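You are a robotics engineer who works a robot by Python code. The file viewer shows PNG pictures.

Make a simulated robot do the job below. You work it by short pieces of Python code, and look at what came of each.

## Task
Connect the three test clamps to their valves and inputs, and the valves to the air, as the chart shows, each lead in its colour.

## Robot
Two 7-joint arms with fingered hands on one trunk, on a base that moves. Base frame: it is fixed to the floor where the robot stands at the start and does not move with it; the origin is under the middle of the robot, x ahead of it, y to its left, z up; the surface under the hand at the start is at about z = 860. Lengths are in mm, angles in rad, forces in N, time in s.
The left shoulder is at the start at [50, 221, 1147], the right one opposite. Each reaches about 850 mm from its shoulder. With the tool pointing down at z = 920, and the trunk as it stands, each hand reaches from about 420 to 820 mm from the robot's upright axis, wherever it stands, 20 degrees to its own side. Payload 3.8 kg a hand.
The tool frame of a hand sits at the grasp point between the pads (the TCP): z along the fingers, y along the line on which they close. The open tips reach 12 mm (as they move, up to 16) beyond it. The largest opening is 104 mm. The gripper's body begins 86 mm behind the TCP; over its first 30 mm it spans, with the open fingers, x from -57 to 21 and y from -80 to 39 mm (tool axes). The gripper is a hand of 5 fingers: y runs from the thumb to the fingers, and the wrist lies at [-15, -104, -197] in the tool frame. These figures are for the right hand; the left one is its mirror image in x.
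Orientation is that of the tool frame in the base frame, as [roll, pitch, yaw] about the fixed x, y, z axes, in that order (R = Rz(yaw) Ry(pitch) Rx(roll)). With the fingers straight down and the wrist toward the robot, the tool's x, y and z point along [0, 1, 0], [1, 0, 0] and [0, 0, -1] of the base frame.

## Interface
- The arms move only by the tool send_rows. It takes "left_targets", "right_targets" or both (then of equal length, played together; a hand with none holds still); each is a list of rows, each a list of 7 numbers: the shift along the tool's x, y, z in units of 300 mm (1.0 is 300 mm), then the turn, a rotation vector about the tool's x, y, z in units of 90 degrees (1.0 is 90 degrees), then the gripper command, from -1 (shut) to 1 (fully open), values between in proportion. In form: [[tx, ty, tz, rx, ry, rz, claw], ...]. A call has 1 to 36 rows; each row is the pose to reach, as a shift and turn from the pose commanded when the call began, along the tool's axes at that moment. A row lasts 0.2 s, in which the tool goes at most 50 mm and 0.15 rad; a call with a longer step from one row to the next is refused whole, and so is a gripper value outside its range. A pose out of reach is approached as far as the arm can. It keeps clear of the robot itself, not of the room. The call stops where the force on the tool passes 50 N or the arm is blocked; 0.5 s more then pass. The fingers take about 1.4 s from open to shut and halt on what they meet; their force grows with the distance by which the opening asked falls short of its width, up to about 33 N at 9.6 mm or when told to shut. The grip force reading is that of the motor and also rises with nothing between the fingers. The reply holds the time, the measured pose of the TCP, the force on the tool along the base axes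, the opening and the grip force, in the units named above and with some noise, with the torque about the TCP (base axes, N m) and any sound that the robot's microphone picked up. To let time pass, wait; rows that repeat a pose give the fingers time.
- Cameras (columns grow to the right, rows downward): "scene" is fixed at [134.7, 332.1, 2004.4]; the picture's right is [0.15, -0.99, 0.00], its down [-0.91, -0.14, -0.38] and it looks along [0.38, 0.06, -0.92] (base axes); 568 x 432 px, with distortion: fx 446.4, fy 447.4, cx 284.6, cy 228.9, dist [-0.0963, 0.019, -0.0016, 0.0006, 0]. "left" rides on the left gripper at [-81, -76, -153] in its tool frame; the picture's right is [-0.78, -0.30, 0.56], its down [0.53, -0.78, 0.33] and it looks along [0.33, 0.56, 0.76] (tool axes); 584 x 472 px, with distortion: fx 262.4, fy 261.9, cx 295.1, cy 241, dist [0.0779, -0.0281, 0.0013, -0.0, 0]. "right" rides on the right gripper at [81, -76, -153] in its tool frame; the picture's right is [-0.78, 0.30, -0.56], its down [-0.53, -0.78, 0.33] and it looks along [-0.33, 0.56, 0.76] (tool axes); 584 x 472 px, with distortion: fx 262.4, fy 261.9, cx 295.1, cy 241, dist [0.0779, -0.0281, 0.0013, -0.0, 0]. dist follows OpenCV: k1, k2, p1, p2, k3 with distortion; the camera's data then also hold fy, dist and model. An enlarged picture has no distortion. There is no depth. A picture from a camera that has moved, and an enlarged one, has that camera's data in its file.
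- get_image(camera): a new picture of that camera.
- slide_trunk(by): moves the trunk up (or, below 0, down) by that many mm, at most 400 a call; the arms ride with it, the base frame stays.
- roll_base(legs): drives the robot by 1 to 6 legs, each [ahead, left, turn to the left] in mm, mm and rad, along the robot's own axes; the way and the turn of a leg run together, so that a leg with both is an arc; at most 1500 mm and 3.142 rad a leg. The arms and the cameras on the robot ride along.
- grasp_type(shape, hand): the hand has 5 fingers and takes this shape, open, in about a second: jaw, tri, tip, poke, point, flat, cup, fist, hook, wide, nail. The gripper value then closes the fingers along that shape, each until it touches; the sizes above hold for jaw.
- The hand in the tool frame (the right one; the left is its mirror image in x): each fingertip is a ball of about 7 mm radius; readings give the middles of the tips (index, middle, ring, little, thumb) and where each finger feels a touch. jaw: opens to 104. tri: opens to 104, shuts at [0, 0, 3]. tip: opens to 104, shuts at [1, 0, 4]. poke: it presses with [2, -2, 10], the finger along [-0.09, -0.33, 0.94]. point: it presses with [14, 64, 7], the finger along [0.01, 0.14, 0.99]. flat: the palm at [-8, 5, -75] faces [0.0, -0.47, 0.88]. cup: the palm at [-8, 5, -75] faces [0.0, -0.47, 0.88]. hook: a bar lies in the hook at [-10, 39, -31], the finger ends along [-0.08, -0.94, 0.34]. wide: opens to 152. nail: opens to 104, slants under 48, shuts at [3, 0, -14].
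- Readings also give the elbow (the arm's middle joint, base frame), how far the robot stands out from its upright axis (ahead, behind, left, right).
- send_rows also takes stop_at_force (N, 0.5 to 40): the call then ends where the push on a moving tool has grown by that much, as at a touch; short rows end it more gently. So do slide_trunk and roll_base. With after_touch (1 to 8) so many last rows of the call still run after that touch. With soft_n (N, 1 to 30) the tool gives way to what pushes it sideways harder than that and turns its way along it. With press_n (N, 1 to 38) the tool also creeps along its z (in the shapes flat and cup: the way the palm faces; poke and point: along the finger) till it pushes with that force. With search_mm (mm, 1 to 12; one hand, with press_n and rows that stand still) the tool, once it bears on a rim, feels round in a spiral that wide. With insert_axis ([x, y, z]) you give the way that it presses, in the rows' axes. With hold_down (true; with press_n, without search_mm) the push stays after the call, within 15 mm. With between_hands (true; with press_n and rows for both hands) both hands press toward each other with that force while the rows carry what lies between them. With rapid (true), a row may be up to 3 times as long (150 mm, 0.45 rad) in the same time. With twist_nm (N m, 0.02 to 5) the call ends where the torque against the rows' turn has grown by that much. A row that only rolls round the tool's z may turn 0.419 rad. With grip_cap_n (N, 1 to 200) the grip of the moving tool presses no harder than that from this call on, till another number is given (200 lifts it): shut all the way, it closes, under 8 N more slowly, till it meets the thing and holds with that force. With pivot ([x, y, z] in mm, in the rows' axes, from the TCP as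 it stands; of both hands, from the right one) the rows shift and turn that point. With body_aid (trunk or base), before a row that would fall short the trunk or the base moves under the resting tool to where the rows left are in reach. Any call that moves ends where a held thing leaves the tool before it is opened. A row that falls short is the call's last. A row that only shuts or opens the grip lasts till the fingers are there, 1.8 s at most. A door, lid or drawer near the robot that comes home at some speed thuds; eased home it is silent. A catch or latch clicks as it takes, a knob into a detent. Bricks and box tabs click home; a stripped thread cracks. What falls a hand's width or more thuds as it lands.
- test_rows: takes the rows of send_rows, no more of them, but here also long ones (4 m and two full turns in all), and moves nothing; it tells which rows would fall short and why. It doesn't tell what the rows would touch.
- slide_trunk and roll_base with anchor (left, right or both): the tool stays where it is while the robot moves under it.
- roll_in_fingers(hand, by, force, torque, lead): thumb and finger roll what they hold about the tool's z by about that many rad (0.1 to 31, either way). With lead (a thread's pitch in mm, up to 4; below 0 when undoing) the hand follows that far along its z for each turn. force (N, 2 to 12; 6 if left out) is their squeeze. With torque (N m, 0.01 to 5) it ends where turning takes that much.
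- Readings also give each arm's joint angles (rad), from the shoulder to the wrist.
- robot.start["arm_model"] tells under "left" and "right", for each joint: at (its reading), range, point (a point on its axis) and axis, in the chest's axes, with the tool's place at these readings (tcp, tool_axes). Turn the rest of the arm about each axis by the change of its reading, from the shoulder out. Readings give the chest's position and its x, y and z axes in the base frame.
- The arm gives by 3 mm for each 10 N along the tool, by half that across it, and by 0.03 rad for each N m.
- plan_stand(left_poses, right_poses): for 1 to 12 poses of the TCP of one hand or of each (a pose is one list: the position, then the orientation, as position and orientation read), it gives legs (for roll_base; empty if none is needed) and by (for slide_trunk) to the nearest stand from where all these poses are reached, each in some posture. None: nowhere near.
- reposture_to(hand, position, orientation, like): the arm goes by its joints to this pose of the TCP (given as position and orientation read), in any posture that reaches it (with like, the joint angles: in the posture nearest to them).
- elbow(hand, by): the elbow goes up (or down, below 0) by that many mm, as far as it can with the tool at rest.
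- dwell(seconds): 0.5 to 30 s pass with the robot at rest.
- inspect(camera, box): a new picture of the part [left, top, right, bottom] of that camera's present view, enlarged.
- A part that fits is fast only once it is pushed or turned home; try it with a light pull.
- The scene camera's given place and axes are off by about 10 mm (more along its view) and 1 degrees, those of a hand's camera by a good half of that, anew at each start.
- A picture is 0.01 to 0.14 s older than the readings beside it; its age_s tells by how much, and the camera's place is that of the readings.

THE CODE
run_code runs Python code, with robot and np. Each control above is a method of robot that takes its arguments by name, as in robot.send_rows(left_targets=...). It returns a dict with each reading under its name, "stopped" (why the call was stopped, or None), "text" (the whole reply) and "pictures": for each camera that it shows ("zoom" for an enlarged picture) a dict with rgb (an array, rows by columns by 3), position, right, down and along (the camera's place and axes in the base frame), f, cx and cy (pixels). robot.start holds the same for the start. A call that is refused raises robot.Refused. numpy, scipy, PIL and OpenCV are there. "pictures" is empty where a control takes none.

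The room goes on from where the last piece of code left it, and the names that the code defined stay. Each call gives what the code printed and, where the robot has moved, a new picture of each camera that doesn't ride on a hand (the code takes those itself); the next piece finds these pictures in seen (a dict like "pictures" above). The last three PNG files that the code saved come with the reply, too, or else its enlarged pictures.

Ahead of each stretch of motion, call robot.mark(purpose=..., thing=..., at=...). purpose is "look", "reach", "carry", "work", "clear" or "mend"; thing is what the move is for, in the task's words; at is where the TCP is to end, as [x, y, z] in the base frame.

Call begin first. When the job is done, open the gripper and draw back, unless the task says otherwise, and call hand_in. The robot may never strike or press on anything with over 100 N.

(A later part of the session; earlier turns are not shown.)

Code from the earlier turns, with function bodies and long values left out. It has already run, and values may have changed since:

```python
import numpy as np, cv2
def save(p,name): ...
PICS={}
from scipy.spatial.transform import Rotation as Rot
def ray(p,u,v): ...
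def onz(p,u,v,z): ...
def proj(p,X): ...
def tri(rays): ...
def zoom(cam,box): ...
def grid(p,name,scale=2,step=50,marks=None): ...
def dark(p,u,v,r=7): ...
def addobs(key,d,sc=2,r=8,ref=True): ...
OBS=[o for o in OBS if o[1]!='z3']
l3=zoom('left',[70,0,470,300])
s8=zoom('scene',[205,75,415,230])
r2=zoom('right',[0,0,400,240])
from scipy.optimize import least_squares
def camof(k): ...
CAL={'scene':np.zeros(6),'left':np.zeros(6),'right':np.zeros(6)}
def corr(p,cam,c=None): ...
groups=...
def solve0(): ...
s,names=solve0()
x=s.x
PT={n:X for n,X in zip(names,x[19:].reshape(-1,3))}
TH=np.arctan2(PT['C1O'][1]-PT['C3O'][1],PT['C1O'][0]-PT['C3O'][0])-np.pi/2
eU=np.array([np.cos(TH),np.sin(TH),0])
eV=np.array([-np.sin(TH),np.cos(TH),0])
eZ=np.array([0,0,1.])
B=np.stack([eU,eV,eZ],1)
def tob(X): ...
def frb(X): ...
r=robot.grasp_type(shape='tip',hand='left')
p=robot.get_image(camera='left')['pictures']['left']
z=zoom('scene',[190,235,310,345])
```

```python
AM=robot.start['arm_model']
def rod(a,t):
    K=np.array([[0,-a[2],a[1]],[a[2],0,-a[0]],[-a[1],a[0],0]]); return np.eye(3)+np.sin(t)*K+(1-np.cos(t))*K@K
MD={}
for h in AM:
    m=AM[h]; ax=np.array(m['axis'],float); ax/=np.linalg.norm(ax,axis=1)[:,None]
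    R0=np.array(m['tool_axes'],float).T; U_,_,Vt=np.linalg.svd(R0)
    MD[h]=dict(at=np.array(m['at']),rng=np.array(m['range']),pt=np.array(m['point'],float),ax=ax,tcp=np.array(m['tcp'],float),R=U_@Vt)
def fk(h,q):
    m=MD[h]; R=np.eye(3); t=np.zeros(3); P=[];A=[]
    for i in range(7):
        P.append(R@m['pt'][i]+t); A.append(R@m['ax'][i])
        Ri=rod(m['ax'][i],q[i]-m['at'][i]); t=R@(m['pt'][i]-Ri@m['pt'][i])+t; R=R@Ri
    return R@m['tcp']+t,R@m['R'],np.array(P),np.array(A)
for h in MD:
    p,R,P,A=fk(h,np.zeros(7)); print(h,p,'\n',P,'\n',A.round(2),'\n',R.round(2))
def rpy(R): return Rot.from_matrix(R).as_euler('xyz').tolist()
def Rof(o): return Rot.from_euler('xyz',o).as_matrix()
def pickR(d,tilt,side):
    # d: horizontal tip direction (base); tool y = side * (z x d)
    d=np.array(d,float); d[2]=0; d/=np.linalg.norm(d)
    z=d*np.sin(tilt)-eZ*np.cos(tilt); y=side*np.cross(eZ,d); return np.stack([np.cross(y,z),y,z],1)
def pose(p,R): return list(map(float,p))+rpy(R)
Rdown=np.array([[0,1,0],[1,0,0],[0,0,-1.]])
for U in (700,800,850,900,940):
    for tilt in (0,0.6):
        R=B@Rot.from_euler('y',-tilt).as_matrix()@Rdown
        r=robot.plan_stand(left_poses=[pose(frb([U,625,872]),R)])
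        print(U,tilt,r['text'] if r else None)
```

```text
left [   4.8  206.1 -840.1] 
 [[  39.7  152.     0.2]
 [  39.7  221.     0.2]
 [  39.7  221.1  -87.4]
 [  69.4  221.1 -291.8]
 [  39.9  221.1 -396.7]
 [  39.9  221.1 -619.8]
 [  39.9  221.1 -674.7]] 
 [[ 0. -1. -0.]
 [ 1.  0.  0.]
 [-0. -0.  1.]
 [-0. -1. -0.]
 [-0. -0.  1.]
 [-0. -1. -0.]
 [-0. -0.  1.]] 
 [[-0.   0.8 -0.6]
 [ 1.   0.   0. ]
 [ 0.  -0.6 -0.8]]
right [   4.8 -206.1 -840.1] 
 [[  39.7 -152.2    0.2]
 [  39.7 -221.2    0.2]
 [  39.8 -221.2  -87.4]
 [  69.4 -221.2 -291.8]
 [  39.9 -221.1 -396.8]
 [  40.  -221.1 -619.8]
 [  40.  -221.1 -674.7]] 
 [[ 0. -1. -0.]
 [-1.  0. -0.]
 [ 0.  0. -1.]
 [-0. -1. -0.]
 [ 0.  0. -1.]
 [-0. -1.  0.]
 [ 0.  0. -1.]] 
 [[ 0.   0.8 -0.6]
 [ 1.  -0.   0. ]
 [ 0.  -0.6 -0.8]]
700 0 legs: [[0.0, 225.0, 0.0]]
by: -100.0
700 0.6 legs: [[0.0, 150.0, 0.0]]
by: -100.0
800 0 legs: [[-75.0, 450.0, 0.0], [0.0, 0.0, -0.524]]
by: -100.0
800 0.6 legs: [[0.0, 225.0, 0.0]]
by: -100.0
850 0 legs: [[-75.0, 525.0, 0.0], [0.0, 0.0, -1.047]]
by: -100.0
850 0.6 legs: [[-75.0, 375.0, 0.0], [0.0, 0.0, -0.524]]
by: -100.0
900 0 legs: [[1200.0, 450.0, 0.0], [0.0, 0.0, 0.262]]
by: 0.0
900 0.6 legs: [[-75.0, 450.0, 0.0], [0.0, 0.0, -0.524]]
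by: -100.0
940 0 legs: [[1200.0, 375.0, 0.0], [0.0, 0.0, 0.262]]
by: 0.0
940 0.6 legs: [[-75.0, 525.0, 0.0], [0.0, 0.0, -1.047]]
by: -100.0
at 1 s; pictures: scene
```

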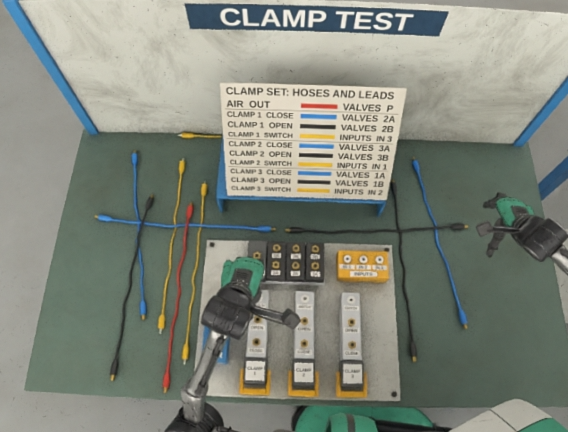

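```python
lib=r'''
import numpy as np
from scipy.spatial.transform import Rotation as Rot
def Rx(t): c,s=np.cos(t),np.sin(t); return np.array([[1,0,0],[0,c,-s],[0,s,c]])
def Ry(t): c,s=np.cos(t),np.sin(t); return np.array([[c,0,s],[0,1,0],[-s,0,c]])
def Rz(t): c,s=np.cos(t),np.sin(t); return np.array([[c,-s,0],[s,c,0],[0,0,1]])
def unit(v): v=np.array(v,float); return v/np.linalg.norm(v)
SG={'left':1,'right':-1}
for h in MD:
    p,R,P,A=fk(h,np.zeros(7)); MD[h]['R0']=R; MD[h]['wt']=R.T@(P[5]-p); MD[h]['S']=P[1]
EU=np.array([29.7,0,-292.0]); EF=np.array([-29.5,0,-328.0])
_q4=np.linspace(0.2,2.52,500); _d=np.array([np.linalg.norm(EU+Ry(-q)@EF) for q in _q4])
PSI=np.radians(np.arange(-180,180,6.))
def ikall(h,p,R,chest,psi=PSI):
    """all solutions over swivel; p,R in base frame. returns q (n,7), elbow (n,3), psi, wrist"""
    cp,cR=chest; m=MD[h]; s=SG[h]
    pc=cR.T@(p-cp); Rc=cR.T@R; W=pc+Rc@m['wt']; w=W-m['S']; d=np.linalg.norm(w)
    if d>_d[0] or d<_d[-1]: return np.zeros((0,7)),np.zeros((0,3)),np.zeros(0),cR@W+cp
    q4=np.interp(-d,-_d,_q4); w0=EU+Ry(-q4)@EF
    n0=w0/np.linalg.norm(w0); e0=unit(EU-n0*(EU@n0)); F0=np.stack([n0,e0,np.cross(n0,e0)],1)
    n=w/d; a=unit(np.array([0,0,-1.])+n*n[2]); b=np.cross(n,a)*s
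    e=np.cos(psi)[:,None]*a+np.sin(psi)[:,None]*b
    F=np.stack([np.broadcast_to(n,e.shape),e,np.cross(n,e)],2); Rs=F@F0.T
    E=(Rs@EU+m['S'])@cR.T+cp
    # Rs=Ry(-q1)Rx(s q2)Rz(s q3)
    b2=np.arcsin(np.clip(-Rs[:,1,2],-1,1)); a1=np.arctan2(Rs[:,0,2],Rs[:,2,2]); c3=np.arctan2(Rs[:,1,0],Rs[:,1,1])
    Rw=np.transpose(Rs@Ry(-q4),(0,2,1))@(Rc@m['R0'].T) # Rz(s q5)Ry(-q6)Rz(s q7)
    b6=np.arccos(np.clip(Rw[:,2,2],-1,1)); a5=np.arctan2(Rw[:,1,2],Rw[:,0,2]); c7=np.arctan2(Rw[:,2,1],-Rw[:,2,0])
    wr=lambda x:(x+np.pi)%(2*np.pi)-np.pi
    Q=[]
    for (A1,B2,C3) in ((a1,b2,c3),(a1+np.pi,np.pi-b2,c3+np.pi)):
        for (A5,B6,C7) in ((a5,b6,c7),(a5+np.pi,-b6,c7+np.pi)):
            Q.append(np.stack([wr(-A1),wr(s*B2),wr(s*C3),np.full(len(psi),q4),wr(s*A5),-B6,wr(s*C7)],1))
    Q=np.concatenate(Q); E=np.tile(E,(4,1)); ps=np.tile(psi,4)
    ok=jm(h,Q)>0
    return Q[ok],E[ok],ps[ok],cR@W+cp
def jm(h,Q):
    r=MD[h]['rng']; return np.minimum(Q-r[:,0],r[:,1]-Q).min(-1)
def chest_at(U,V,hd=0,dz=0,dx=0,pitch=0.1415):
    R=Rz(TH+hd); return frb([U,V,0])+R@np.array([11.5+dx,0,1152.4+dz]), R@Ry(pitch)
def chest_of(r): return np.array(r['chest position']),np.array(r['chest axes']).T
# hand spheres, right hand, tool frame (x,y,z,r); o = half opening at the tip middles
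def handS(h,w=16):
    o=w/2+7; k=(o-15)/44
    S=[(0,o,3,7),(0,o+7-3*k,-10,8),(2,o+14-12*k,-24,9),(4,o+19-22*k,-40,10),(7,32+10*k,-60,11),(10,24,-80,12),
       (0,-o,3,7),(0,-o-8+6*k,-10,9),(1,-o-17+16*k,-25,10),(2,-o-25+26*k,-45,12),(3,-o-31+34*k,-65,14),(4,-52,-90,17),(2,-55,-112,20),
       (-8.6,-4,-42,7),(-10,12,-34,8),(-11,30,-40,10),(-11,28,-62,11),(-11,24,-84,13),
       (-25,-8,-49,7),(-27,8,-40,8),(-29,26,-44,10),(-29,24,-66,11),(-29,20,-86,13),
       (-36,-10,-55,7),(-41,4,-48,8),(-45,18,-52,9),(-46,16,-72,10),(-46,12,-92,12),
       (-38,-8,-105,19),(-15,0,-105,22),(2,-5,-105,19),(-35,-32,-122,22),(-5,-32,-122,24),(-15,-55,-135,36),(-15,-75,-160,40),(-15,-104,-197,52),
       (81,-80,-160,24),(58,-80,-162,12),(35,-80,-163,12)]
    S=np.array(S,float)
    if h=='left': S[:,0]*=-1
    return S
# boxes in bench frame: (name,U0,U1,V0,V1,z0,z1)
BOX=[('table',185,950,-340,940,700,860.5),('plate',198,606,20,528,860,868),('wall',950,1000,-340,940,860,1800),
     ('valves',485,586,208,411,860,919),('in',508,562,44,176,860,916),('air',270,400,447,507,860,915),
     ('riser',690,875,49,496,860,952)]
for V in (374.2,259.6,144.9): BOX+=[('clamp',285,455,V-23,V+23,860,918),('head',205,287,V-36,V+36,860,930)]
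def envd(X,skip=()):
    Xb=X@B; D=[];N=[]
    for b in BOX:
        if b[0] in skip: continue
        lo=np.array(b[1::2]);hi=np.array(b[2::2]); q=np.maximum(lo-Xb,Xb-hi)
        D.append(np.linalg.norm(np.maximum(q,0),axis=1)+np.minimum(q.max(1),0)); N.append(b[0])
    n=unit([-262,0,150]); q=np.stack([(Xb-[698,0,952])@n,Xb[:,1]-470,48-Xb[:,1],Xb[:,2]-1214,952-Xb[:,2],Xb[:,0]-870],1)
    D.append(np.linalg.norm(np.maximum(q,0),axis=1)+np.minimum(q.max(1),0)); N.append('chart')
    return np.array(D).T,N
def handclear(h,p,R,w=16,tips=False):
    S=handS(h,w); X=S[:,:3]@R.T+p; D,N=envd(X); D=D-S[:,3:4]
    if not tips: D[S[:,2]>-15,0]=99
    i,j=np.unravel_index(D.argmin(),D.shape); return round(float(D[i,j]),1),N[j],S[i,:3].tolist()
def best(h,p,R,chest,ret=False):
    Q,E,ps,W=ikall(h,p,R,chest)
    if len(Q)==0: return (-1,None) if ret else -1
    cp,cR=chest; Ec=(E-cp)@cR; Wc=cR.T@(W-cp)
    sc=jm(h,Q)
    sc=np.minimum(sc,(Q[:,3]-0.35))
    for t in (0,0.33,0.66,1):
        X=E*(1-t)+W*t; sc=np.minimum(sc,(envd(X)[0].min(1)-55)/100)
        Xc=Ec*(1-t)+Wc*t; q=np.stack([Xc[:,0]-130,abs(Xc[:,1])-150],1)
        sc=np.minimum(sc,(np.linalg.norm(np.maximum(q,0),axis=1)+np.minimum(q.max(1),0)-55)/100)
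    i=sc.argmax()
    return (sc[i],Q[i],E[i],ps[i]) if ret else sc[i]
def plug(n):
    t,j=PT[n+'_t'],PT[n+'_j']; d=unit((t-j)*[1,1,0]); return (t+j)/2,d
def idx_side(h): return 1 if h=='right' else -1
def pickpose(h,c,d,side,tp=40,tn=50):
    R=pickR(d,np.radians(45),side); plus=(R[:,0]@d)*idx_side(h)>0
    R=pickR(d,np.radians(tp if plus else tn),side)
    return c-R@[0,0,3.],R,plus
def insR(a,az):
    """a: plug direction in tool frame; az: bench azimuth (deg) toward which the hand leans"""
    a=unit(a); hb=np.array([0,0,-1.]); hb=unit(hb-a*(a@hb)); Ft=np.stack([a,hb,np.cross(a,hb)],1)
    hw=eU*np.cos(np.radians(az))+eV*np.sin(np.radians(az)); Fw=np.stack([-eZ,hw,np.cross(-eZ,hw)],1)
    return Fw@Ft.T
def adir(h,al): al=np.radians(al); return np.array([idx_side(h)*np.sin(al),0,np.cos(al)])
'''
open('lib.py','w').write(lib); exec(lib)
ch=chest_of(robot.start)
for h in ('left','right'):
    Q,E,ps,W=ikall(h,np.array(robot.start[h+'_position']),Rof(robot.start[h+'_orientation']),ch)
    i=np.abs(Q-robot.start[h+'_joint angles']).sum(1).argmin(); print(Q[i].round(2).tolist(),robot.start[h+'_joint angles'],E[i],np.degrees(ps[i]))
Vs=list(range(0,701,100))
for dz in (0,100):
  print('dz',dz,Vs)
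  for n in ['KLn','KLf','Rn','Rf','BVn','Y1n','Y2n','Y2f','BHl','BHr','KHl','KHr','KVn','BRn']:
    c,d=plug(n)
    for h in ('left','right'):
        for side in (1,-1):
            p,R,plus=pickpose(h,c,d,side)
            sc=[best(h,p,R,chest_at(0,V,0,dz)) for V in Vs]
            if max(sc)>0.1: print(n,h,side,'+' if plus else '-',np.round(sc,2).tolist(),handclear(h,p,R,36))
```

```text
.41, 0.34] (12.2, 'table', [-45.0, 18.0, -52.0])
Rf left 1 + [0.62, 0.67, 0.6, 0.53, 0.52, 0.51, 0.17, -1.0] (12.2, 'table', [45.0, 18.0, -52.0])
Rf left -1 - [-1.0, -1.0, 0.46, 0.8, 0.93, 0.93, 0.84, 0.55] (14.8, 'table', [-2.0, 36.27272727272727, -24.0])
Rf right 1 - [-1.0, -1.0, -1.0, -1.0, 0.27, 0.62, 0.66, 0.66] (14.8, 'table', [2.0, 36.27272727272727, -24.0])
Rf right -1 + [-1.0, -1.0, -1.0, -1.0, -1.0, -1.0, 0.11, 0.47] (12.2, 'table', [-45.0, 18.0, -52.0])
BVn left 1 + [-1.0, -1.0, -1.0, 0.29, 0.5, 0.66, 0.63, 0.75] (12.1, 'table', [45.0, 18.0, -52.0])
BVn left -1 - [-1.0, 0.43, 0.26, 0.1, 0.05, 0.05, 0.02, -1.0] (14.7, 'table', [-2.0, 36.27272727272727, -24.0])
BVn right -1 + [-1.0, -1.0, -1.0, -1.0, -1.0, 0.15, 0.56, 0.63] (12.1, 'table', [-45.0, 18.0, -52.0])
Y1n left 1 + [-1.0, -1.0, 0.2, 0.36, 0.52, 0.68, 0.65, 0.72] (12.5, 'table', [45.0, 18.0, -52.0])
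Y1n left -1 - [0.48, 0.26, 0.12, 0.07, 0.09, 0.11, 0.04, -1.0] (15.1, 'table', [-2.0, 36.27272727272727, -24.0])
Y1n right -1 + [-1.0, -1.0, -1.0, -1.0, 0.25, 0.59, 0.61, 0.67] (12.5, 'table', [-45.0, 18.0, -52.0])
Y2n left 1 + [0.06, 0.36, 0.43, 0.52, 0.62, 0.64, 0.76, 0.64] (-6.4, 'plate', [-0.0, 25.0, 3.0])
Y2n left -1 - [0.35, 0.24, 0.16, 0.11, 0.17, 0.18, 0.05, -1.0] (-17.3, 'air', [-3.0, -48.27272727272727, -65.0])
Y2n right 1 - [-1.0, -1.0, -1.0, -1.0, -1.0, 0.05, 0.18, 0.18] (-6.4, 'plate', [0.0, 25.0, 3.0])
Y2n right -1 + [-1.0, -1.0, -1.0, 0.3, 0.48, 0.48, 0.48, 0.48] (-10.7, 'air', [2.0, -44.09090909090909, -45.0])
Y2f left 1 + [-1.0, 0.38, 0.38, 0.38, 0.26, -1.0, -1.0, -1.0] (-14.6, 'riser', [-4.0, -52.0, -90.0])
Y2f left -1 - [-1.0, -1.0, -1.0, 0.42, 0.56, 0.54, 0.32, -1.0] (5.3, 'riser', [-4.0, 39.0, -40.0])
Y2f right 1 - [-1.0, -1.0, -1.0, -1.0, -1.0, 0.33, 0.39, 0.39] (-11.6, 'riser', [4.0, -52.0, -90.0])
Y2f right -1 + [-1.0, -1.0, -1.0, -1.0, -1.0, -1.0, -1.0, 0.24] (5.2, 'riser', [4.0, 39.0, -40.0])
BHl left -1 - [-1.0, -1.0, 0.63, 0.93, 0.9, 0.73, 0.62, 0.56] (14.8, 'table', [-2.0, 36.27272727272727, -24.0])
BHl right -1 + [-1.0, -1.0, -1.0, -1.0, -1.0, -1.0, 0.22, 0.6] (12.2, 'table', [-45.0, 18.0, -52.0])
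BHr left 1 + [0.62, 0.72, 0.78, 0.78, 0.78, 0.63, 0.27, -1.0] (-7.9, 'valves', [-3.0, -48.27272727272727, -65.0])
BHr right 1 - [-1.0, -1.0, -1.0, -1.0, 0.2, 0.47, 0.52, 0.62] (-4.1, 'valves', [3.0, -48.27272727272727, -65.0])
KHl left -1 - [0.38, 0.38, 0.38, -1.0, -1.0, -1.0, -1.0, -1.0] (-25.4, 'in', [-81.0, -80.0, -160.0])
KHl right -1 + [-1.0, 0.41, 0.41, 0.41, 0.41, 0.41, 0.41, 0.35] (-7.9, 'valves', [3.0, -48.27272727272727, -65.0])
KHr left 1 + [0.42, -1.0, -1.0, -1.0, -1.0, -1.0, -1.0, -1.0] (12.2, 'table', [45.0, 18.0, -52.0])
KHr right 1 - [0.55, 0.62, 0.68, 0.68, 0.68, 0.25, -1.0, -1.0] (14.8, 'table', [2.0, 36.27272727272727, -24.0])
KVn left 1 + [0.43, 0.43, 0.42, -1.0, -1.0, -1.0, -1.0, -1.0] (2.9, 'plate', [-0.0, -31.636363636363637, -10.0])
KVn right 1 - [0.13, 0.17, 0.14, 0.08, 0.19, 0.29, 0.39, 0.4] (-7.8, 'in', [81.0, -80.0, -160.0])
KVn right -1 + [0.69, 0.64, 0.58, 0.38, 0.3, 0.1, -1.0, -1.0] (4.0, 'plate', [0.0, 31.318181818181817, -10.0])
BRn left 1 + [0.56, 0.18, -1.0, -1.0, -1.0, -1.0, -1.0, -1.0] (12.2, 'table', [45.0, 18.0, -52.0])
BRn right 1 - [0.1, 0.09, 0.08, 0.1, 0.28, 0.49, -1.0, -1.0] (14.8, 'table', [2.0, 36.27272727272727, -24.0])
BRn right -1 + [0.47, 0.35, 0.2, -1.0, -1.0, -1.0, -1.0, -1.0] (12.2, 'table', [-45.0, 18.0, -52.0])
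dz 100 [0, 100, 200, 300, 400, 500, 600, 700]
KLn left 1 + [-1.0, -1.0, 0.24, 0.41, 0.58, 0.7, 0.64, 0.68] (12.2, 'table', [45.0, 18.0, -52.0])
KLn left -1 - [0.63, 0.41, 0.2, 0.11, 0.17, 0.22, 0.24, 0.25] (14.8, 'table', [-2.0, 36.27272727272727, -24.0])
KLn right 1 - [-1.0, -1.0, -1.0, -1.0, -1.0, -1.0, -1.0, 0.17] (14.8, 'table', [2.0, 36.27272727272727, -24.0])
KLn right -1 + [-1.0, -1.0, -1.0, -1.0, -1.0, 0.39, 0.72, 0.71] (12.2, 'table', [-45.0, 18.0, -52.0])
KLf left 1 + [-1.0, -1.0, 0.47, 0.71, 0.78, 0.65, 0.46, -1.0] (12.2, 'table', [45.0, 18.0, -52.0])
KLf left -1 - [-1.0, -1.0, -1.0, -1.0, -1.0, 0.39, 0.5, 0.43] (14.8, 'table', [-2.0, 36.27272727272727, -24.0])
KLf right 1 - [-1.0, -1.0, -1.0, -1.0, -1.0, -1.0, 0.29, 0.64] (14.8, 'table', [2.0, 36.27272727272727, -24.0])
Rn left 1 + [0.1, 0.34, 0.46, 0.63, 0.58, 0.55, 0.63, 0.79] (12.2, 'table', [45.0, 18.0, -52.0])
Rn left -1 - [0.34, 0.18, 0.12, 0.17, 0.25, 0.28, 0.23, -1.0] (-18.6, 'air', [-81.0, -80.0, -160.0])
Rn right 1 - [-1.0, -1.0, -1.0, -1.0, -1.0, 0.02, 0.26, 0.29] (14.8, 'table', [2.0, 36.27272727272727, -24.0])
Rn right -1 + [-1.0, -1.0, -1.0, 0.15, 0.42, 0.42, 0.42, 0.42] (12.2, 'table', [-45.0, 18.0, -52.0])
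Rf left 1 + [0.29, 0.67, 0.66, 0.64, 0.6, 0.41, -1.0, -1.0] (12.2, 'table', [45.0, 18.0, -52.0])
Rf left -1 - [-1.0, -1.0, -1.0, 0.53, 0.72, 0.76, 0.66, 0.37] (14.8, 'table', [-2.0, 36.27272727272727, -24.0])
Rf right 1 - [-1.0, -1.0, -1.0, -1.0, -1.0, 0.51, 0.66, 0.66] (14.8, 'table', [2.0, 36.27272727272727, -24.0])
Rf right -1 + [-1.0, -1.0, -1.0, -1.0, -1.0, -1.0, -1.0, 0.36] (12.2, 'table', [-45.0, 18.0, -52.0])
BVn left 1 + [-1.0, -1.0, -1.0, 0.35, 0.54, 0.71, 0.73, 0.79] (12.1, 'table', [45.0, 18.0, -52.0])
BVn left -1 - [-1.0, -1.0, 0.33, 0.15, 0.13, 0.11, 0.03, -1.0] (14.7, 'table', [-2.0, 36.27272727272727, -24.0])
BVn right -1 + [-1.0, -1.0, -1.0, -1.0, -1.0, -1.0, 0.39, 0.62] (12.1, 'table', [-45.0, 18.0, -52.0])
Y1n left 1 + [-1.0, -1.0, 0.25, 0.45, 0.61, 0.72, 0.72, 0.66] (12.5, 'table', [45.0, 18.0, -52.0])
Y1n left -1 - [0.39, 0.33, 0.19, 0.15, 0.17, 0.12, 0.03, -1.0] (15.1, 'table', [-2.0, 36.27272727272727, -24.0])
Y1n right 1 - [-1.0, -1.0, -1.0, -1.0, -1.0, -1.0, -1.0, 0.12] (15.1, 'table', [2.0, 36.27272727272727, -24.0])
Y1n right -1 + [-1.0, -1.0, -1.0, -1.0, 0.06, 0.51, 0.72, 0.76] (12.5, 'table', [-45.0, 18.0, -52.0])
Y2n left 1 + [-1.0, 0.33, 0.48, 0.63, 0.77, 0.8, 0.88, 0.58] (-6.4, 'plate', [-0.0, 25.0, 3.0])
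Y2n left -1 - [0.28, 0.17, 0.15, 0.18, 0.22, 0.22, 0.03, -1.0] (-17.3, 'air', [-3.0, -48.27272727272727, -65.0])
Y2n right 1 - [-1.0, -1.0, -1.0, -1.0, -1.0, 0.02, 0.22, 0.23] (-6.4, 'plate', [0.0, 25.0, 3.0])
Y2n right -1 + [-1.0, -1.0, -1.0, 0.21, 0.48, 0.48, 0.48, 0.48] (-10.7, 'air', [2.0, -44.09090909090909, -45.0])
Y2f left 1 + [-1.0, -1.0, 0.16, 0.06, -1.0, -1.0, -1.0, -1.0] (-14.6, 'riser', [-4.0, -52.0, -90.0])
Y2f left -1 - [-1.0, -1.0, -1.0, -1.0, 0.17, 0.12, -1.0, -1.0] (5.3, 'riser', [-4.0, 39.0, -40.0])
Y2f right 1 - [-1.0, -1.0, -1.0, -1.0, -1.0, -1.0, 0.13, 0.19] (-11.6, 'riser', [4.0, -52.0, -90.0])
BHl left -1 - [-1.0, -1.0, 0.29, 0.69, 0.86, 0.85, 0.71, 0.51] (14.8, 'table', [-2.0, 36.27272727272727, -24.0])
BHl right -1 + [-1.0, -1.0, -1.0, -1.0, -1.0, -1.0, -1.0, 0.49] (12.2, 'table', [-45.0, 18.0, -52.0])
BHr left 1 + [0.29, 0.69, 0.78, 0.78, 0.78, 0.52, -1.0, -1.0] (-7.9, 'valves', [-3.0, -48.27272727272727, -65.0])
BHr right 1 - [-1.0, -1.0, -1.0, -1.0, -1.0, 0.47, 0.61, 0.72] (-4.1, 'valves', [3.0, -48.27272727272727, -65.0])
KHl left -1 - [0.38, 0.38, 0.27, -1.0, -1.0, -1.0, -1.0, -1.0] (-25.4, 'in', [-81.0, -80.0, -160.0])
KHl right -1 + [-1.0, 0.32, 0.41, 0.41, 0.41, 0.41, 0.41, -1.0] (-7.9, 'valves', [3.0, -48.27272727272727, -65.0])
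KHr left 1 + [0.19, -1.0, -1.0, -1.0, -1.0, -1.0, -1.0, -1.0] (12.2, 'table', [45.0, 18.0, -52.0])
KHr right 1 - [0.53, 0.68, 0.68, 0.68, 0.42, -1.0, -1.0, -1.0] (14.8, 'table', [2.0, 36.27272727272727, -24.0])
KVn left 1 + [0.43, 0.43, 0.33, -1.0, -1.0, -1.0, -1.0, -1.0] (2.9, 'plate', [-0.0, -31.636363636363637, -10.0])
KVn right 1 - [0.14, 0.2, 0.19, 0.16, 0.15, 0.22, 0.4, 0.27] (-7.8, 'in', [81.0, -80.0, -160.0])
KVn right -1 + [0.77, 0.77, 0.65, 0.5, 0.36, 0.11, -1.0, -1.0] (4.0, 'plate', [0.0, 31.318181818181817, -10.0])
BRn left 1 + [0.46, -1.0, -1.0, -1.0, -1.0, -1.0, -1.0, -1.0] (12.2, 'table', [45.0, 18.0, -52.0])
BRn right 1 - [0.12, 0.17, 0.17, 0.24, 0.41, 0.23, -1.0, -1.0] (14.8, 'table', [2.0, 36.27272727272727, -24.0])
BRn right -1 + [0.51, 0.4, 0.25, -1.0, -1.0, -1.0, -1.0, -1.0] (12.2, 'table', [-45.0, 18.0, -52.0])
at 1 s; pictures: none, as the robot has not moved
```

```python
for h in ('left','right'):
    Q,E,ps,W=ikall(h,np.array(robot.start[h+'_position']),Rof(robot.start[h+'_orientation']),ch)
    i=np.abs(Q-robot.start[h+'_joint angles']).sum(1).argmin(); print(Q[i].round(2).tolist(),robot.start[h+'_joint angles'],E[i],np.degrees(ps[i]))
azs=list(range(0,360,30))
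for V in (250,400,500):
  print('stand V',V,'az',azs)
  for n in ['AIR','C1O','C2S','C3C','2B','IN2']:
    for h in ('left','right'):
        for al in (50,-40):
            out=[]
            for az in azs:
                R=insR(adir(h,al),az); p=PT[n]+[0,0,20]-R@[0,0,3.]
                s=best(h,p,R,chest_at(0,V,0,0)); c=handclear(h,p,R)[0]
                out.append(' . ' if s<0.05 else ('%3d'%(s*100) if c>3 else ' x '))
            if any(o.strip() not in '.x' for o in out): print('%4s %5s %3d'%(n,h,al),' '.join(out))
```

```text
[0.14, 1.14, 0.85, 2.19, 1.37, -1.89, 0.29] [0.134, 1.141, 0.853, 2.187, 1.374, -1.885, 0.288] [  70.2  496.2 1044. ] 36.0
[1.72, 0.56, -1.19, 1.64, 1.04, -1.61, 0.96] [1.747, 0.565, -1.222, 1.639, 1.066, -1.593, 0.976] [ 312.7 -352.2 1159.6] 78.0
stand V 250 az [0, 30, 60, 90, 120, 150, 180, 210, 240, 270, 300, 330]
 AIR  left  50   7   7  24  49  33  .   .   .   .   .   18  13
 AIR  left -40  47  46  20  .   .   .   .   .   21  20  21  29
 AIR right  50  .   .   .   .   .   .   .   36  55  55  22  . 
 AIR right -40  38  .   .   .   .   .   .   .   .   18  45  63
 C1O  left  50  .    5  22  52  42   8  .   .   .   30  25  12
 C1O  left -40  60  60  27  .   .   .   11  29  22  17  20  34
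 C1O right  50  .   .   .   .    6  15  22  26  54  79  33  . 
 C1O right -40  61  20  .   .   .   .   .   17  29  21  40  76
 C2S  left  50  .   .   16  61  60  26   7  14  40  20   6  . 
 C2S  left -40  63  83  45  15   7  24  28  14  .   .   .   22
 C2S right  50  .   .   .   17  35  19  10  27  61  62  17  . 
 C2S right -40  62  21  .   .   .    8  25  30  11  17  46  85
 C3C  left  50  .    8  51  68  31   6  .   .   .   .   .   . 
 C3C  left -40  75  51  19  .   .   .   .   .   .   .    8  43
 C3C right  50  11  17  23  24  .   .   .   .   20  51  32  15
 C3C right -40  56  46  30  24  29  31  .   .   .   .    6  37
  2B  left  50  .   .   .   .   81  77  50  49  53  29  .   . 
  2B  left -40  .   52 102  64  47  50  36  13  .   .   .   . 
  2B right  50  .   .   .   13  43  64  59  82  86  .   .   . 
  2B right -40  .   .   .   .   .   .   23  50  59  70  99  44
 IN2  left  50  .   .   .   .   69  83  72  45  11  .   .   . 
 IN2  left -40  .   40  77  79  60  29  .   .   .   .   .   . 
 IN2 right  50  .   .   20  35  44  28  38  71  69  11  .   . 
 IN2 right -40  .   .   .   .    9  23  33  32  31  55  92  59
stand V 400 az [0, 30, 60, 90, 120, 150, 180, 210, 240, 270, 300, 330]
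 AIR  left  50  14  18  39  45  14  .   .   .   .   19  21  19
 AIR  left -40  59  31  .   .   .   .   .   27  25  28  33  51
 AIR right  50  .   .   .   .   .   .   .   .   22  58  53  17
 AIR right -40  76  53  20  .   .   .   .   .   .   .   10  42
 C1O  left  50  .   .   34  73  41  10  .   11  25  10  .   . 
 C1O  left -40  60  62  26  .   .   17  19   7  .   .   10  42
 C1O right  50  .   .    9  20  26  .   .    6  38  69  32  . 
 C1O right -40  58  40  17   9  10  17  28   8  .   .   23  59
 C2S  left  50  .   .   .   64  78  46  39  40   9  .   .   . 
 C2S  left -40  41  76  62  41  45  21  .   .   .   .   .   . 
 C2S right  50  .    8  19  29   9  .   .   28  65  41   8  . 
 C2S right -40  49  20   6   8  16  27  22  .   .   14  48  66
 C3C  left  50  .   .    5  44  60  48  .   .   .   .   .   . 
 C3C  left -40  25  53  57  32  .   .   .   .   .   .   .   . 
 C3C right  50  .   11  15  .   .   .   .   14  43  43  21   7
 C3C right -40  43  27  16  15  20  .   .   .   .   .   30  57
  2B  left  50  .   .   .   .   69  87  75  53  19  .   .   . 
  2B  left -40  .   21  79  83  65  36  .   .   .   .   .   . 
  2B right  50  .   .   20  37  55  38  47  79  70  .   .   . 
  2B right -40  .   .   .   .   .   22  34  44  41  63  94  50
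 IN2  left  50  .   .   .   .   11  33  20  .   .   .   .   . 
 IN2  left -40  .   .   26  30   8  .   .   .   .   .   .   . 
 IN2 right  50  .   10  22  39  31  30  54  94  37  .   .   . 
 IN2 right -40  .   .   .   .   14  24  36  28  42  76  71  26
stand V 500 az [0, 30, 60, 90, 120, 150, 180, 210, 240, 270, 300, 330]
 AIR  left  50   5  21  50  50  16  .   .   .   .    5  .   . 
 AIR  left -40  69  35  .   .   .   .   .    5  .   12  31  58
 AIR right  50  11   7   8  13  .   .   .   .   13  47  46  21
 AIR right -40  64  56  34  21  14  16  .   .   .   .   .   32
 C1O  left  50  .   .   33  79  54  26  22  15   6  .   .   . 
 C1O  left -40  60  76  40  22  29  17  .   .   .   .   .   19
 C1O right  50  .   12  25  30  .   .   .    8  42  51  22   5
 C1O right -40  60  34  20  17  22  29  11  .   .   .   27  60
 C2S  left  50  .   .   .   29  58  60  39   9  .   .   .   . 
 C2S  left -40  .   45  61  52  27  .   .   .   .   .   .   . 
 C2S right  50  .    8  17  22  .   .    9  43  59  24  .   . 
 C2S right -40  34  12   5   9  17  21   5  .   .   28  63  54
 C3C  left  50  .   .   .    6  25  18  .   .   .   .   .   . 
 C3C  left -40  .   17  24   8  .   .   .   .   .   .   .   . 
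 C3C right  50   6  12   6  .   .   .   10  42  51  27  20   7
 C3C right -40  37  25  16  12  15  .   .   .   .   28  58  60
  2B  left  50  .   .   .   .   36  56  45  17  .   .   .   . 
  2B  left -40  .   .   48  53  35  .   .   .   .   .   .   . 
  2B right  50  .   .   22  37  43  34  52  90  51  .   .   . 
  2B right -40  .   .   .   .   11  24  35  35  42  72  80  30
 IN2 right  50  .   17  28  50  36  45  77  68  .   .   .   . 
 IN2 right -40  .   .   .   16  13  24  41  39  62  96  53  .
at 1 s; pictures: none, as the robot has not moved
```

```python
def bestins(h,n,al,azs,chest):
    b=(-1,None)
    for az in azs:
        R=insR(adir(h,al),az); p=PT[n]+[0,0,20]-R@[0,0,3.]
        s=best(h,p,R,chest)
        if s>b[0]: b=(s,az)
    return b
PK=[]
for n,h,side,sh in [('KLn','left',1,0),('KLf','right',1,0),('Y2n','left',1,0),('Y1f','right',1,-130),('BVf','right',1,-150),('BHl','left',-1,0)]:
    c,d=plug(n); p,R,plus=pickpose(h,c+d*sh,d,side); PK.append((n,h,p,R)); 
res=[]
for U in (-80,0):
  for V in (450,525,600,675):
    for hd in (-0.2,0,0.2,0.4):
      for dz in (0,100):
        c=chest_at(U,V,hd,dz)
        a=[best(h,p,R,c) for n,h,p,R in PK]
        b=[bestins('left','C1O',50,[90,120,150],c),bestins('left','C2C',50,[130,150,180],c),bestins('right','2B',-40,[260,290],c),bestins('right','3A',-40,[240,270],c),bestins('right','IN2',-40,[240,270],c),bestins('left','C3S',50,[120,150,180],c)]
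        res.append((min(a[:2]+[b[0][0],b[2][0]]),U,V,hd,dz,np.round(a,2).tolist(),[(round(float(x[0]),2),x[1]) for x in b]))
res.sort(key=lambda x:-x[0])
for r in res[:25]: print(round(r[0],2),*r[1:])
```

```text
0.57 0 525 0.2 0 [0.62, 0.57, 0.7, 0.72, 0.48, 0.75] [(0.67, 120), (0.35, 130), (0.84, 290), (0.56, 270), (0.81, 270), (-1.0, None)]
0.5 0 525 0.4 100 [0.62, 0.75, 0.53, 0.85, 0.58, -0.06] [(0.5, 150), (0.19, 150), (0.87, 290), (0.6, 270), (0.73, 270), (-1.0, None)]
0.49 0 525 0.4 0 [0.57, 0.85, 0.6, 0.69, 0.84, 0.38] [(0.49, 150), (0.15, 130), (0.6, 290), (0.49, 270), (0.55, 240), (-1.0, None)]
0.46 0 450 0.4 0 [0.46, 0.65, 0.65, 0.72, 0.51, 0.5] [(0.63, 120), (0.4, 130), (0.63, 290), (0.31, 270), (0.63, 270), (-1.0, None)]
0.45 0 600 0.2 100 [0.74, 0.7, 0.61, 0.85, 0.49, 0.44] [(0.45, 150), (0.1, 130), (0.85, 290), (0.87, 270), (0.83, 240), (-1.0, None)]
0.44 0 600 0.2 0 [0.61, 0.83, 0.68, 0.71, 0.77, 0.57] [(0.44, 150), (0.1, 130), (0.8, 290), (0.67, 270), (0.77, 270), (-1.0, None)]
0.44 0 600 0 0 [0.44, 0.48, 0.76, 0.73, 0.37, 0.62] [(0.68, 120), (0.31, 130), (0.8, 290), (0.87, 270), (0.92, 240), (-1.0, None)]
0.43 0 675 0 0 [0.46, 0.71, 0.72, 0.73, 0.63, 0.57] [(0.43, 120), (0.04, 130), (0.97, 260), (0.87, 270), (0.93, 240), (-1.0, None)]
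0.4 0 675 0 100 [0.66, 0.58, 0.66, 0.71, 0.29, 0.59] [(0.4, 120), (0.03, 130), (1.08, 260), (0.91, 270), (0.8, 240), (-1.0, None)]
0.39 -80 525 0.4 0 [0.48, 0.49, 0.35, 0.74, 0.16, -1.0] [(0.39, 150), (0.08, 150), (0.85, 290), (0.64, 270), (0.79, 270), (-1.0, None)]
0.38 0 525 0.2 100 [0.67, 0.38, 0.76, 0.75, -0.06, 0.58] [(0.64, 120), (0.36, 130), (0.96, 290), (0.67, 270), (0.94, 270), (-1.0, None)]
0.37 0 450 0.4 100 [0.53, 0.37, 0.66, 0.83, 0.05, -0.0] [(0.61, 150), (0.43, 150), (0.74, 290), (0.43, 270), (0.77, 270), (-1.0, None)]
0.36 -80 600 0.2 0 [0.64, 0.36, 0.49, 0.62, -1.0, -1.0] [(0.39, 150), (0.03, 150), (0.96, 260), (0.89, 270), (0.88, 240), (-1.0, None)]
0.3 0 675 -0.2 0 [0.3, 0.35, 0.72, 0.61, 0.06, 0.48] [(0.69, 120), (0.28, 130), (0.96, 260), (0.86, 270), (0.77, 240), (-1.0, None)]
0.29 0 600 0 100 [0.64, 0.29, 0.88, 0.61, -1.0, 0.71] [(0.66, 120), (0.31, 130), (0.89, 260), (0.98, 270), (1.04, 240), (-1.0, None)]
0.26 0 600 0.4 100 [0.7, 0.93, 0.34, 0.85, 0.83, -1.0] [(0.26, 150), (-1.0, None), (0.8, 290), (0.72, 270), (0.72, 270), (-1.0, None)]
0.24 0 600 0.4 0 [0.69, 0.89, 0.4, 0.71, 0.88, 0.19] [(0.24, 150), (-1.0, None), (0.63, 290), (0.49, 270), (0.63, 240), (-1.0, None)]
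0.21 0 450 0.2 0 [0.49, 0.21, 0.66, 0.65, -1.0, 0.85] [(0.65, 120), (0.55, 130), (0.76, 290), (0.41, 270), (0.76, 270), (0.14, 150)]
0.2 0 675 0.2 100 [0.8, 0.89, 0.38, 0.85, 0.7, 0.18] [(0.2, 150), (-1.0, None), (0.96, 260), (0.85, 270), (0.89, 240), (-1.0, None)]
0.18 0 675 0.2 0 [0.64, 0.89, 0.45, 0.72, 0.92, 0.35] [(0.18, 150), (-1.0, None), (0.71, 260), (0.68, 270), (0.69, 240), (-1.0, None)]
0.15 0 525 0 0 [0.48, 0.15, 0.66, 0.56, -1.0, 0.71] [(0.72, 90), (0.57, 130), (0.86, 290), (0.68, 270), (0.91, 270), (0.11, 150)]
0.15 -80 600 0.4 0 [0.56, 0.76, 0.14, 0.72, 0.54, -1.0] [(0.15, 150), (-1.0, None), (0.75, 290), (0.64, 270), (0.65, 240), (-1.0, None)]
0.13 -80 600 0.4 100 [0.57, 0.48, -1.0, 0.69, 0.12, -1.0] [(0.13, 150), (-1.0, None), (0.92, 260), (0.87, 270), (0.87, 240), (-1.0, None)]
0.13 -80 675 0.2 0 [0.64, 0.61, 0.25, 0.72, 0.3, -1.0] [(0.13, 150), (-1.0, None), (0.95, 260), (0.81, 270), (0.69, 240), (-1.0, None)]
0.11 -80 675 0.2 100 [0.75, 0.27, 0.08, 0.42, -1.0, -1.0] [(0.11, 150), (-1.0, None), (0.86, 260), (0.97, 240), (0.53, 240), (-1.0, None)]
at 1 s; pictures: none, as the robot has not moved
```

```python
def inspose(h,n,al,az,dz=15):
    R=insR(adir(h,al),az); return PT[n]+[0,0,dz]-R@[0,0,3.],R
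L=[pose(p,R) for n,h,p,R in PK if h=='left']+[pose(*inspose('left','C1O',50,120))]
Rr=[pose(p,R) for n,h,p,R in PK if h=='right']+[pose(*inspose('right','2B',-40,290))]
print(robot.plan_stand(left_poses=L,right_poses=Rr)['text'])
print(robot.plan_stand(left_poses=L[:1]+L[-1:],right_poses=Rr[:1]+Rr[-1:])['text'])
for U in (780,820,860,900):
    c=frb([U,700,869]); p,R,_=pickpose('right',c,eU,1)
    print(U,robot.plan_stand(left_poses=L[:1]+L[-1:],right_poses=[pose(p,R)])['text'])
print(frb([0,525,0]),TH+0.2)
z=zoom('scene',[270,370,568,432]); save(z,'a.png')
```

```text
legs: [[-75.0, 600.0, 0.0], [0.0, 0.0, 0.262]]
by: -100.0
legs: [[-75.0, 600.0, 0.0], [0.0, 0.0, 0.262]]
by: -100.0
780 legs: [[-75.0, 600.0, 0.0], [0.0, 0.0, 0.262]]
by: -100.0
820 legs: [[-75.0, 600.0, 0.0], [0.0, 0.0, 0.524]]
by: 0.0
860 legs: None
by: None
900 legs: None
by: None
[-63.6 521.1   0. ] 0.3213950937679207
at 1 s; pictures: scene, a.png
```

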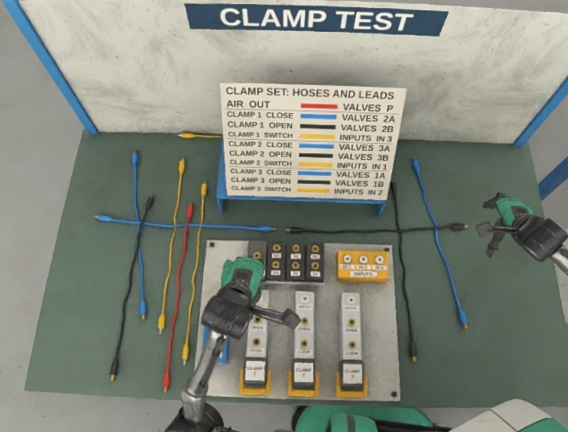

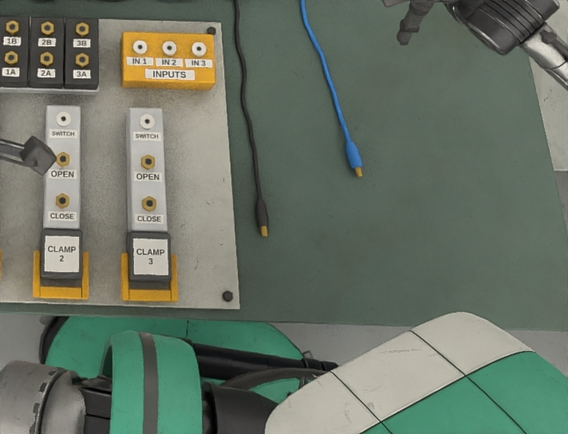

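```python
ST={'r':r}
def upd(r):
    if 'left_position' in r: ST['r']=r
    return r
def cur(h): r=ST['r']; return np.array(r[h+'_position']),Rof(r[h+'_orientation'])
def brief(r=None):
    r=r or ST['r']
    print('t',r['time'],'stopped',r['stopped'],'base',r['robot x, y, heading'],'chest',r['chest position'])
    for h in ('left','right'):
        print(' ',h,'bench',tob(r[h+'_position']),'F',r[h+'_ft_force'],'w',r[h+'_width'],'g',r[h+'_grip_force'],'q',np.round(r[h+'_joint angles'],2).tolist())
c,d=plug('KLn')
robot.mark(purpose='reach',thing='black lead',at=c.round().tolist())
r=upd(robot.roll_base(legs=[[-68,523,0],[0,0,0.32]])); print(r['text'])
r=upd(robot.grasp_type(shape='tip',hand='right')); brief(); print(r['right_fingertips'])
def shot(c,key=None):
    p=robot.get_image(camera=c)['pictures'][c]; p['cam']=c
    if key: PICS[key]=p
    return p
def zoom(cam,box,key=None):
    p=robot.inspect(camera=cam,box=[int(b) for b in box])['pictures']['zoom']; p['cam']=cam
    if key: PICS[key]=p
    return p
def marks(p,ns): 
    q=corr(p,p['cam']); X=np.array([PT[n] if isinstance(n,str) else n for n in ns]); ok=(X-q['position'])@q['along']>0.45*np.linalg.norm(X-q['position'],axis=1)
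    return proj(q,X[ok]) if ok.any() else []
for c in ('left','right'):
    p=shot(c,'d1_'+c); grid(p,c+'.png',marks=marks(p,names))
```

```text
time: 5.6
left_position: [152.3, 1038.4, 1109.8]
left_orientation: [3.14, 0.003, 1.881]
left_ft_force: [0.3, 0.3, 0.0]
left_ft_torque: [0.0, 0.01, 0.02]
left_width: 104.0
left_grip_force: 0.0
left_shape: tip
left_fingertips: [[-0.5, 58.6, 2.1], [9.2, -4.4, -47.0], [25.3, -7.0, -55.3], [35.8, -8.9, -61.3], [0.6, -59.5, 2.1]]
left_joint angles: [0.134, 1.14, 0.853, 2.187, 1.374, -1.885, 0.288]
left_elbow: [-148.7, 1021.9, 1045.3]
right_position: [516.3, 629.3, 1086.3]
right_orientation: [-3.141, 0.002, 1.88]
right_ft_force: [0.4, -0.1, -0.6]
right_ft_torque: [-0.03, -0.01, 0.01]
right_width: 103.6
right_grip_force: 0.0
right_shape: jaw
right_fingertips: [[5.7, 58.0, 3.5], [-10.9, 59.1, 4.2], [-27.9, 59.4, 0.4], [-43.8, 57.6, -19.2], [0.3, -58.5, 1.4]]
right_joint angles: [1.747, 0.565, -1.223, 1.637, 1.065, -1.595, 0.976]
right_elbow: [340.9, 288.7, 1167.2]
trunk travel left (down, up): [-225.0, 231.0]
robot x, y, heading: [-64.1, 527.4, 0.317]
stands out: [660.0, 349.0, 566.0, 427.0]
chest position: [-54.6, 532.0, 1152.1]
chest axes: [[0.9425, 0.3029, -0.1408], [-0.3062, 0.952, -0.0013], [0.1337, 0.0443, 0.99]]
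t 6.5 stopped None base [-64.0, 527.4, 0.317] chest [-53.5, 531.1, 1152.3]
  left bench [ 278.4 1011.3 1110.8] F [-0.2, 0.6, -0.4] w 104.0 g 0.0 q [0.13, 1.14, 0.85, 2.19, 1.37, -1.88, 0.29]
  right bench [ 588.9  561.8 1086.7] F [0.1, -0.1, -0.1] w 97.6 g 0.0 q [1.75, 0.56, -1.22, 1.64, 1.06, -1.59, 0.98]
[[-0.2, 58.0, 2.4], [-9.0, -4.5, -42.7], [-24.9, -6.2, -51.9], [-37.7, -8.5, -54.5], [0.3, -58.5, 1.4]]
at 7 s; pictures: scene, left.png, right.png
```

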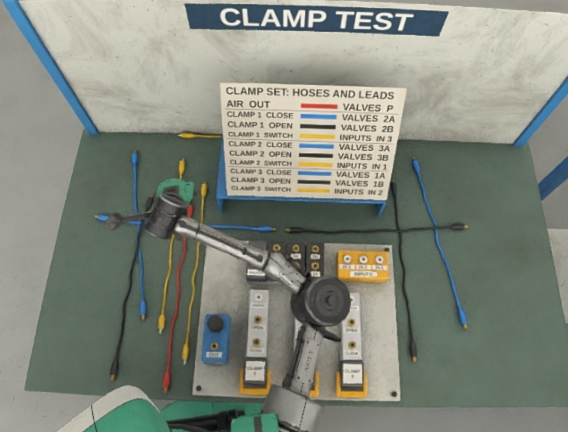

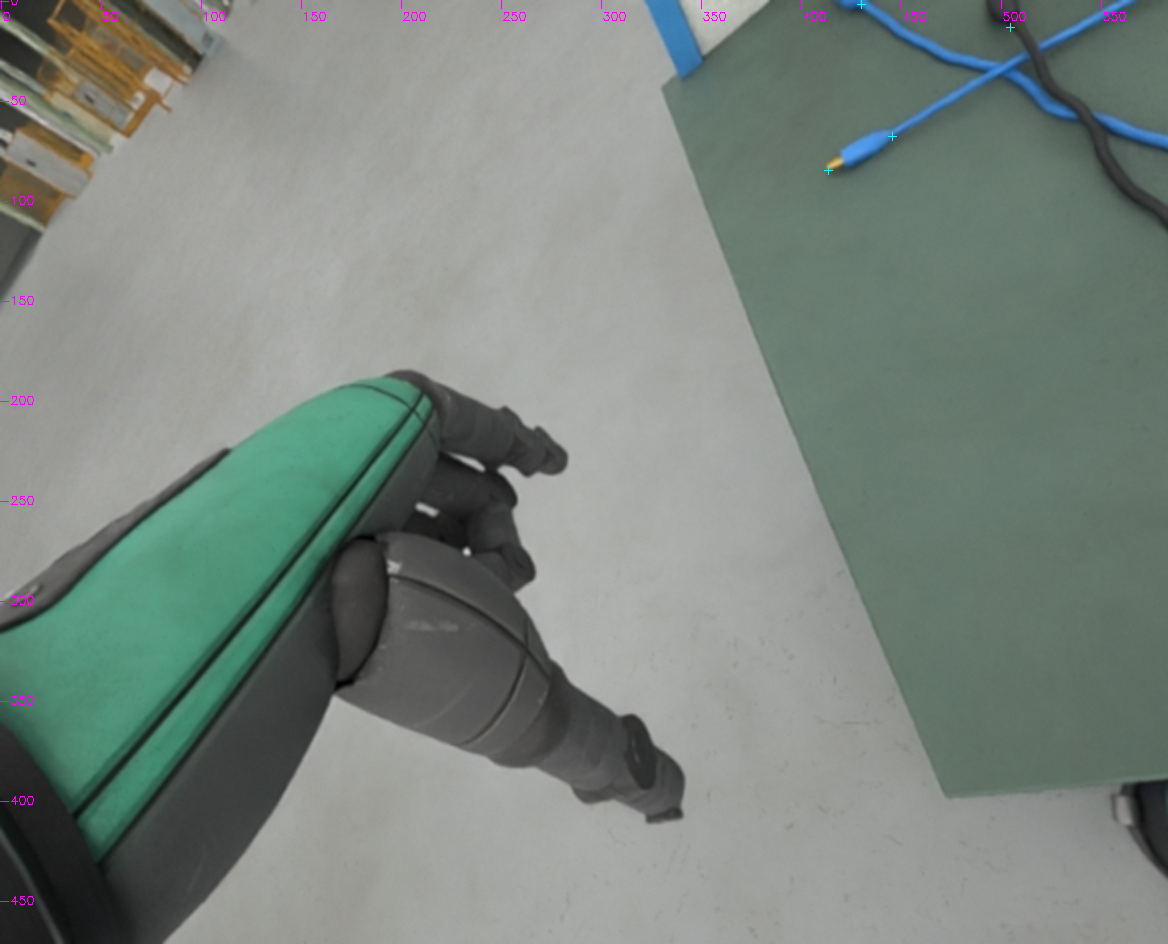

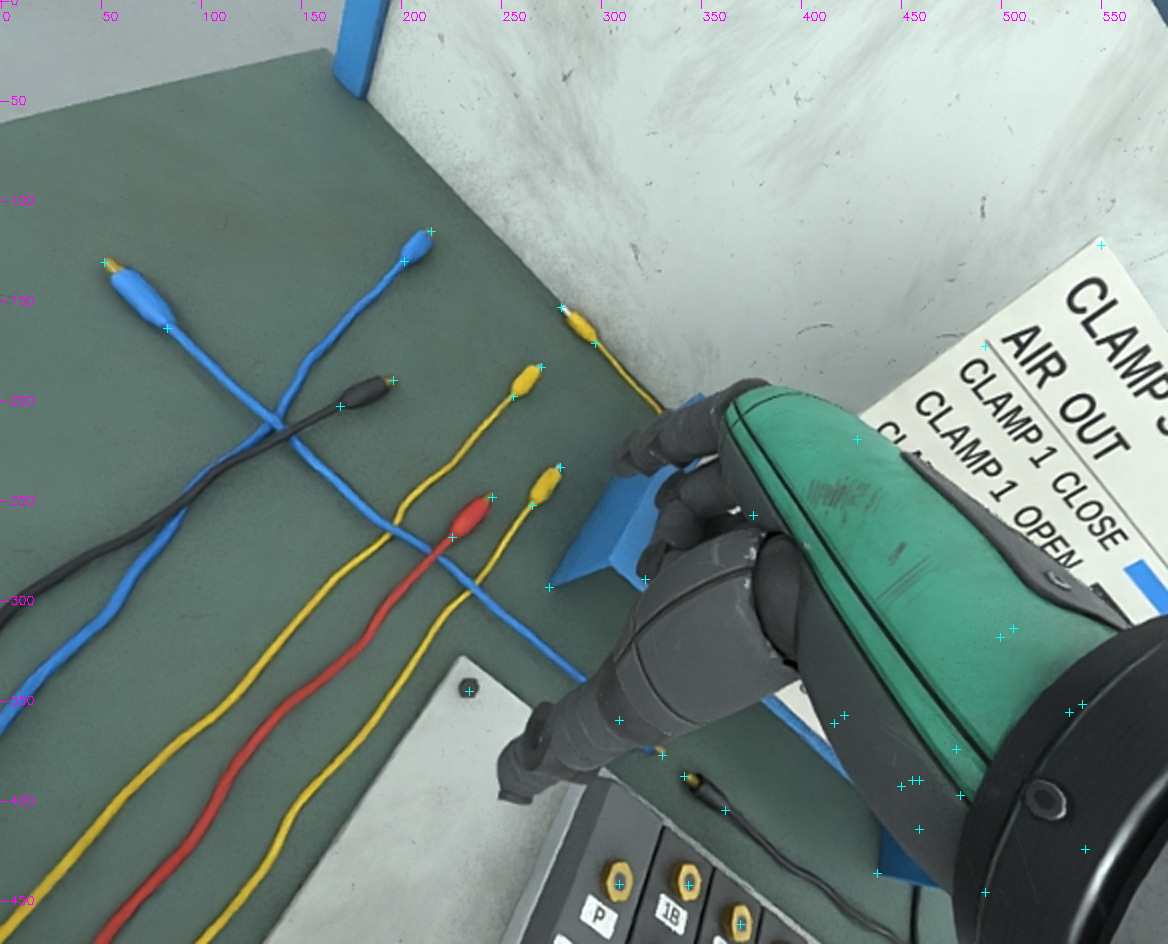

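```python
z=zoom('scene',[175,290,285,400],'s9'); grid(z,'a.png')
z=zoom('right',[30,100,330,360],'r3'); grid(z,'b.png',marks=marks(z,names))
z=zoom('right',[220,315,420,472],'r4'); grid(z,'c.png',marks=marks(z,names))
```

```text
at 10 s; pictures: a.png, b.png, c.png
```

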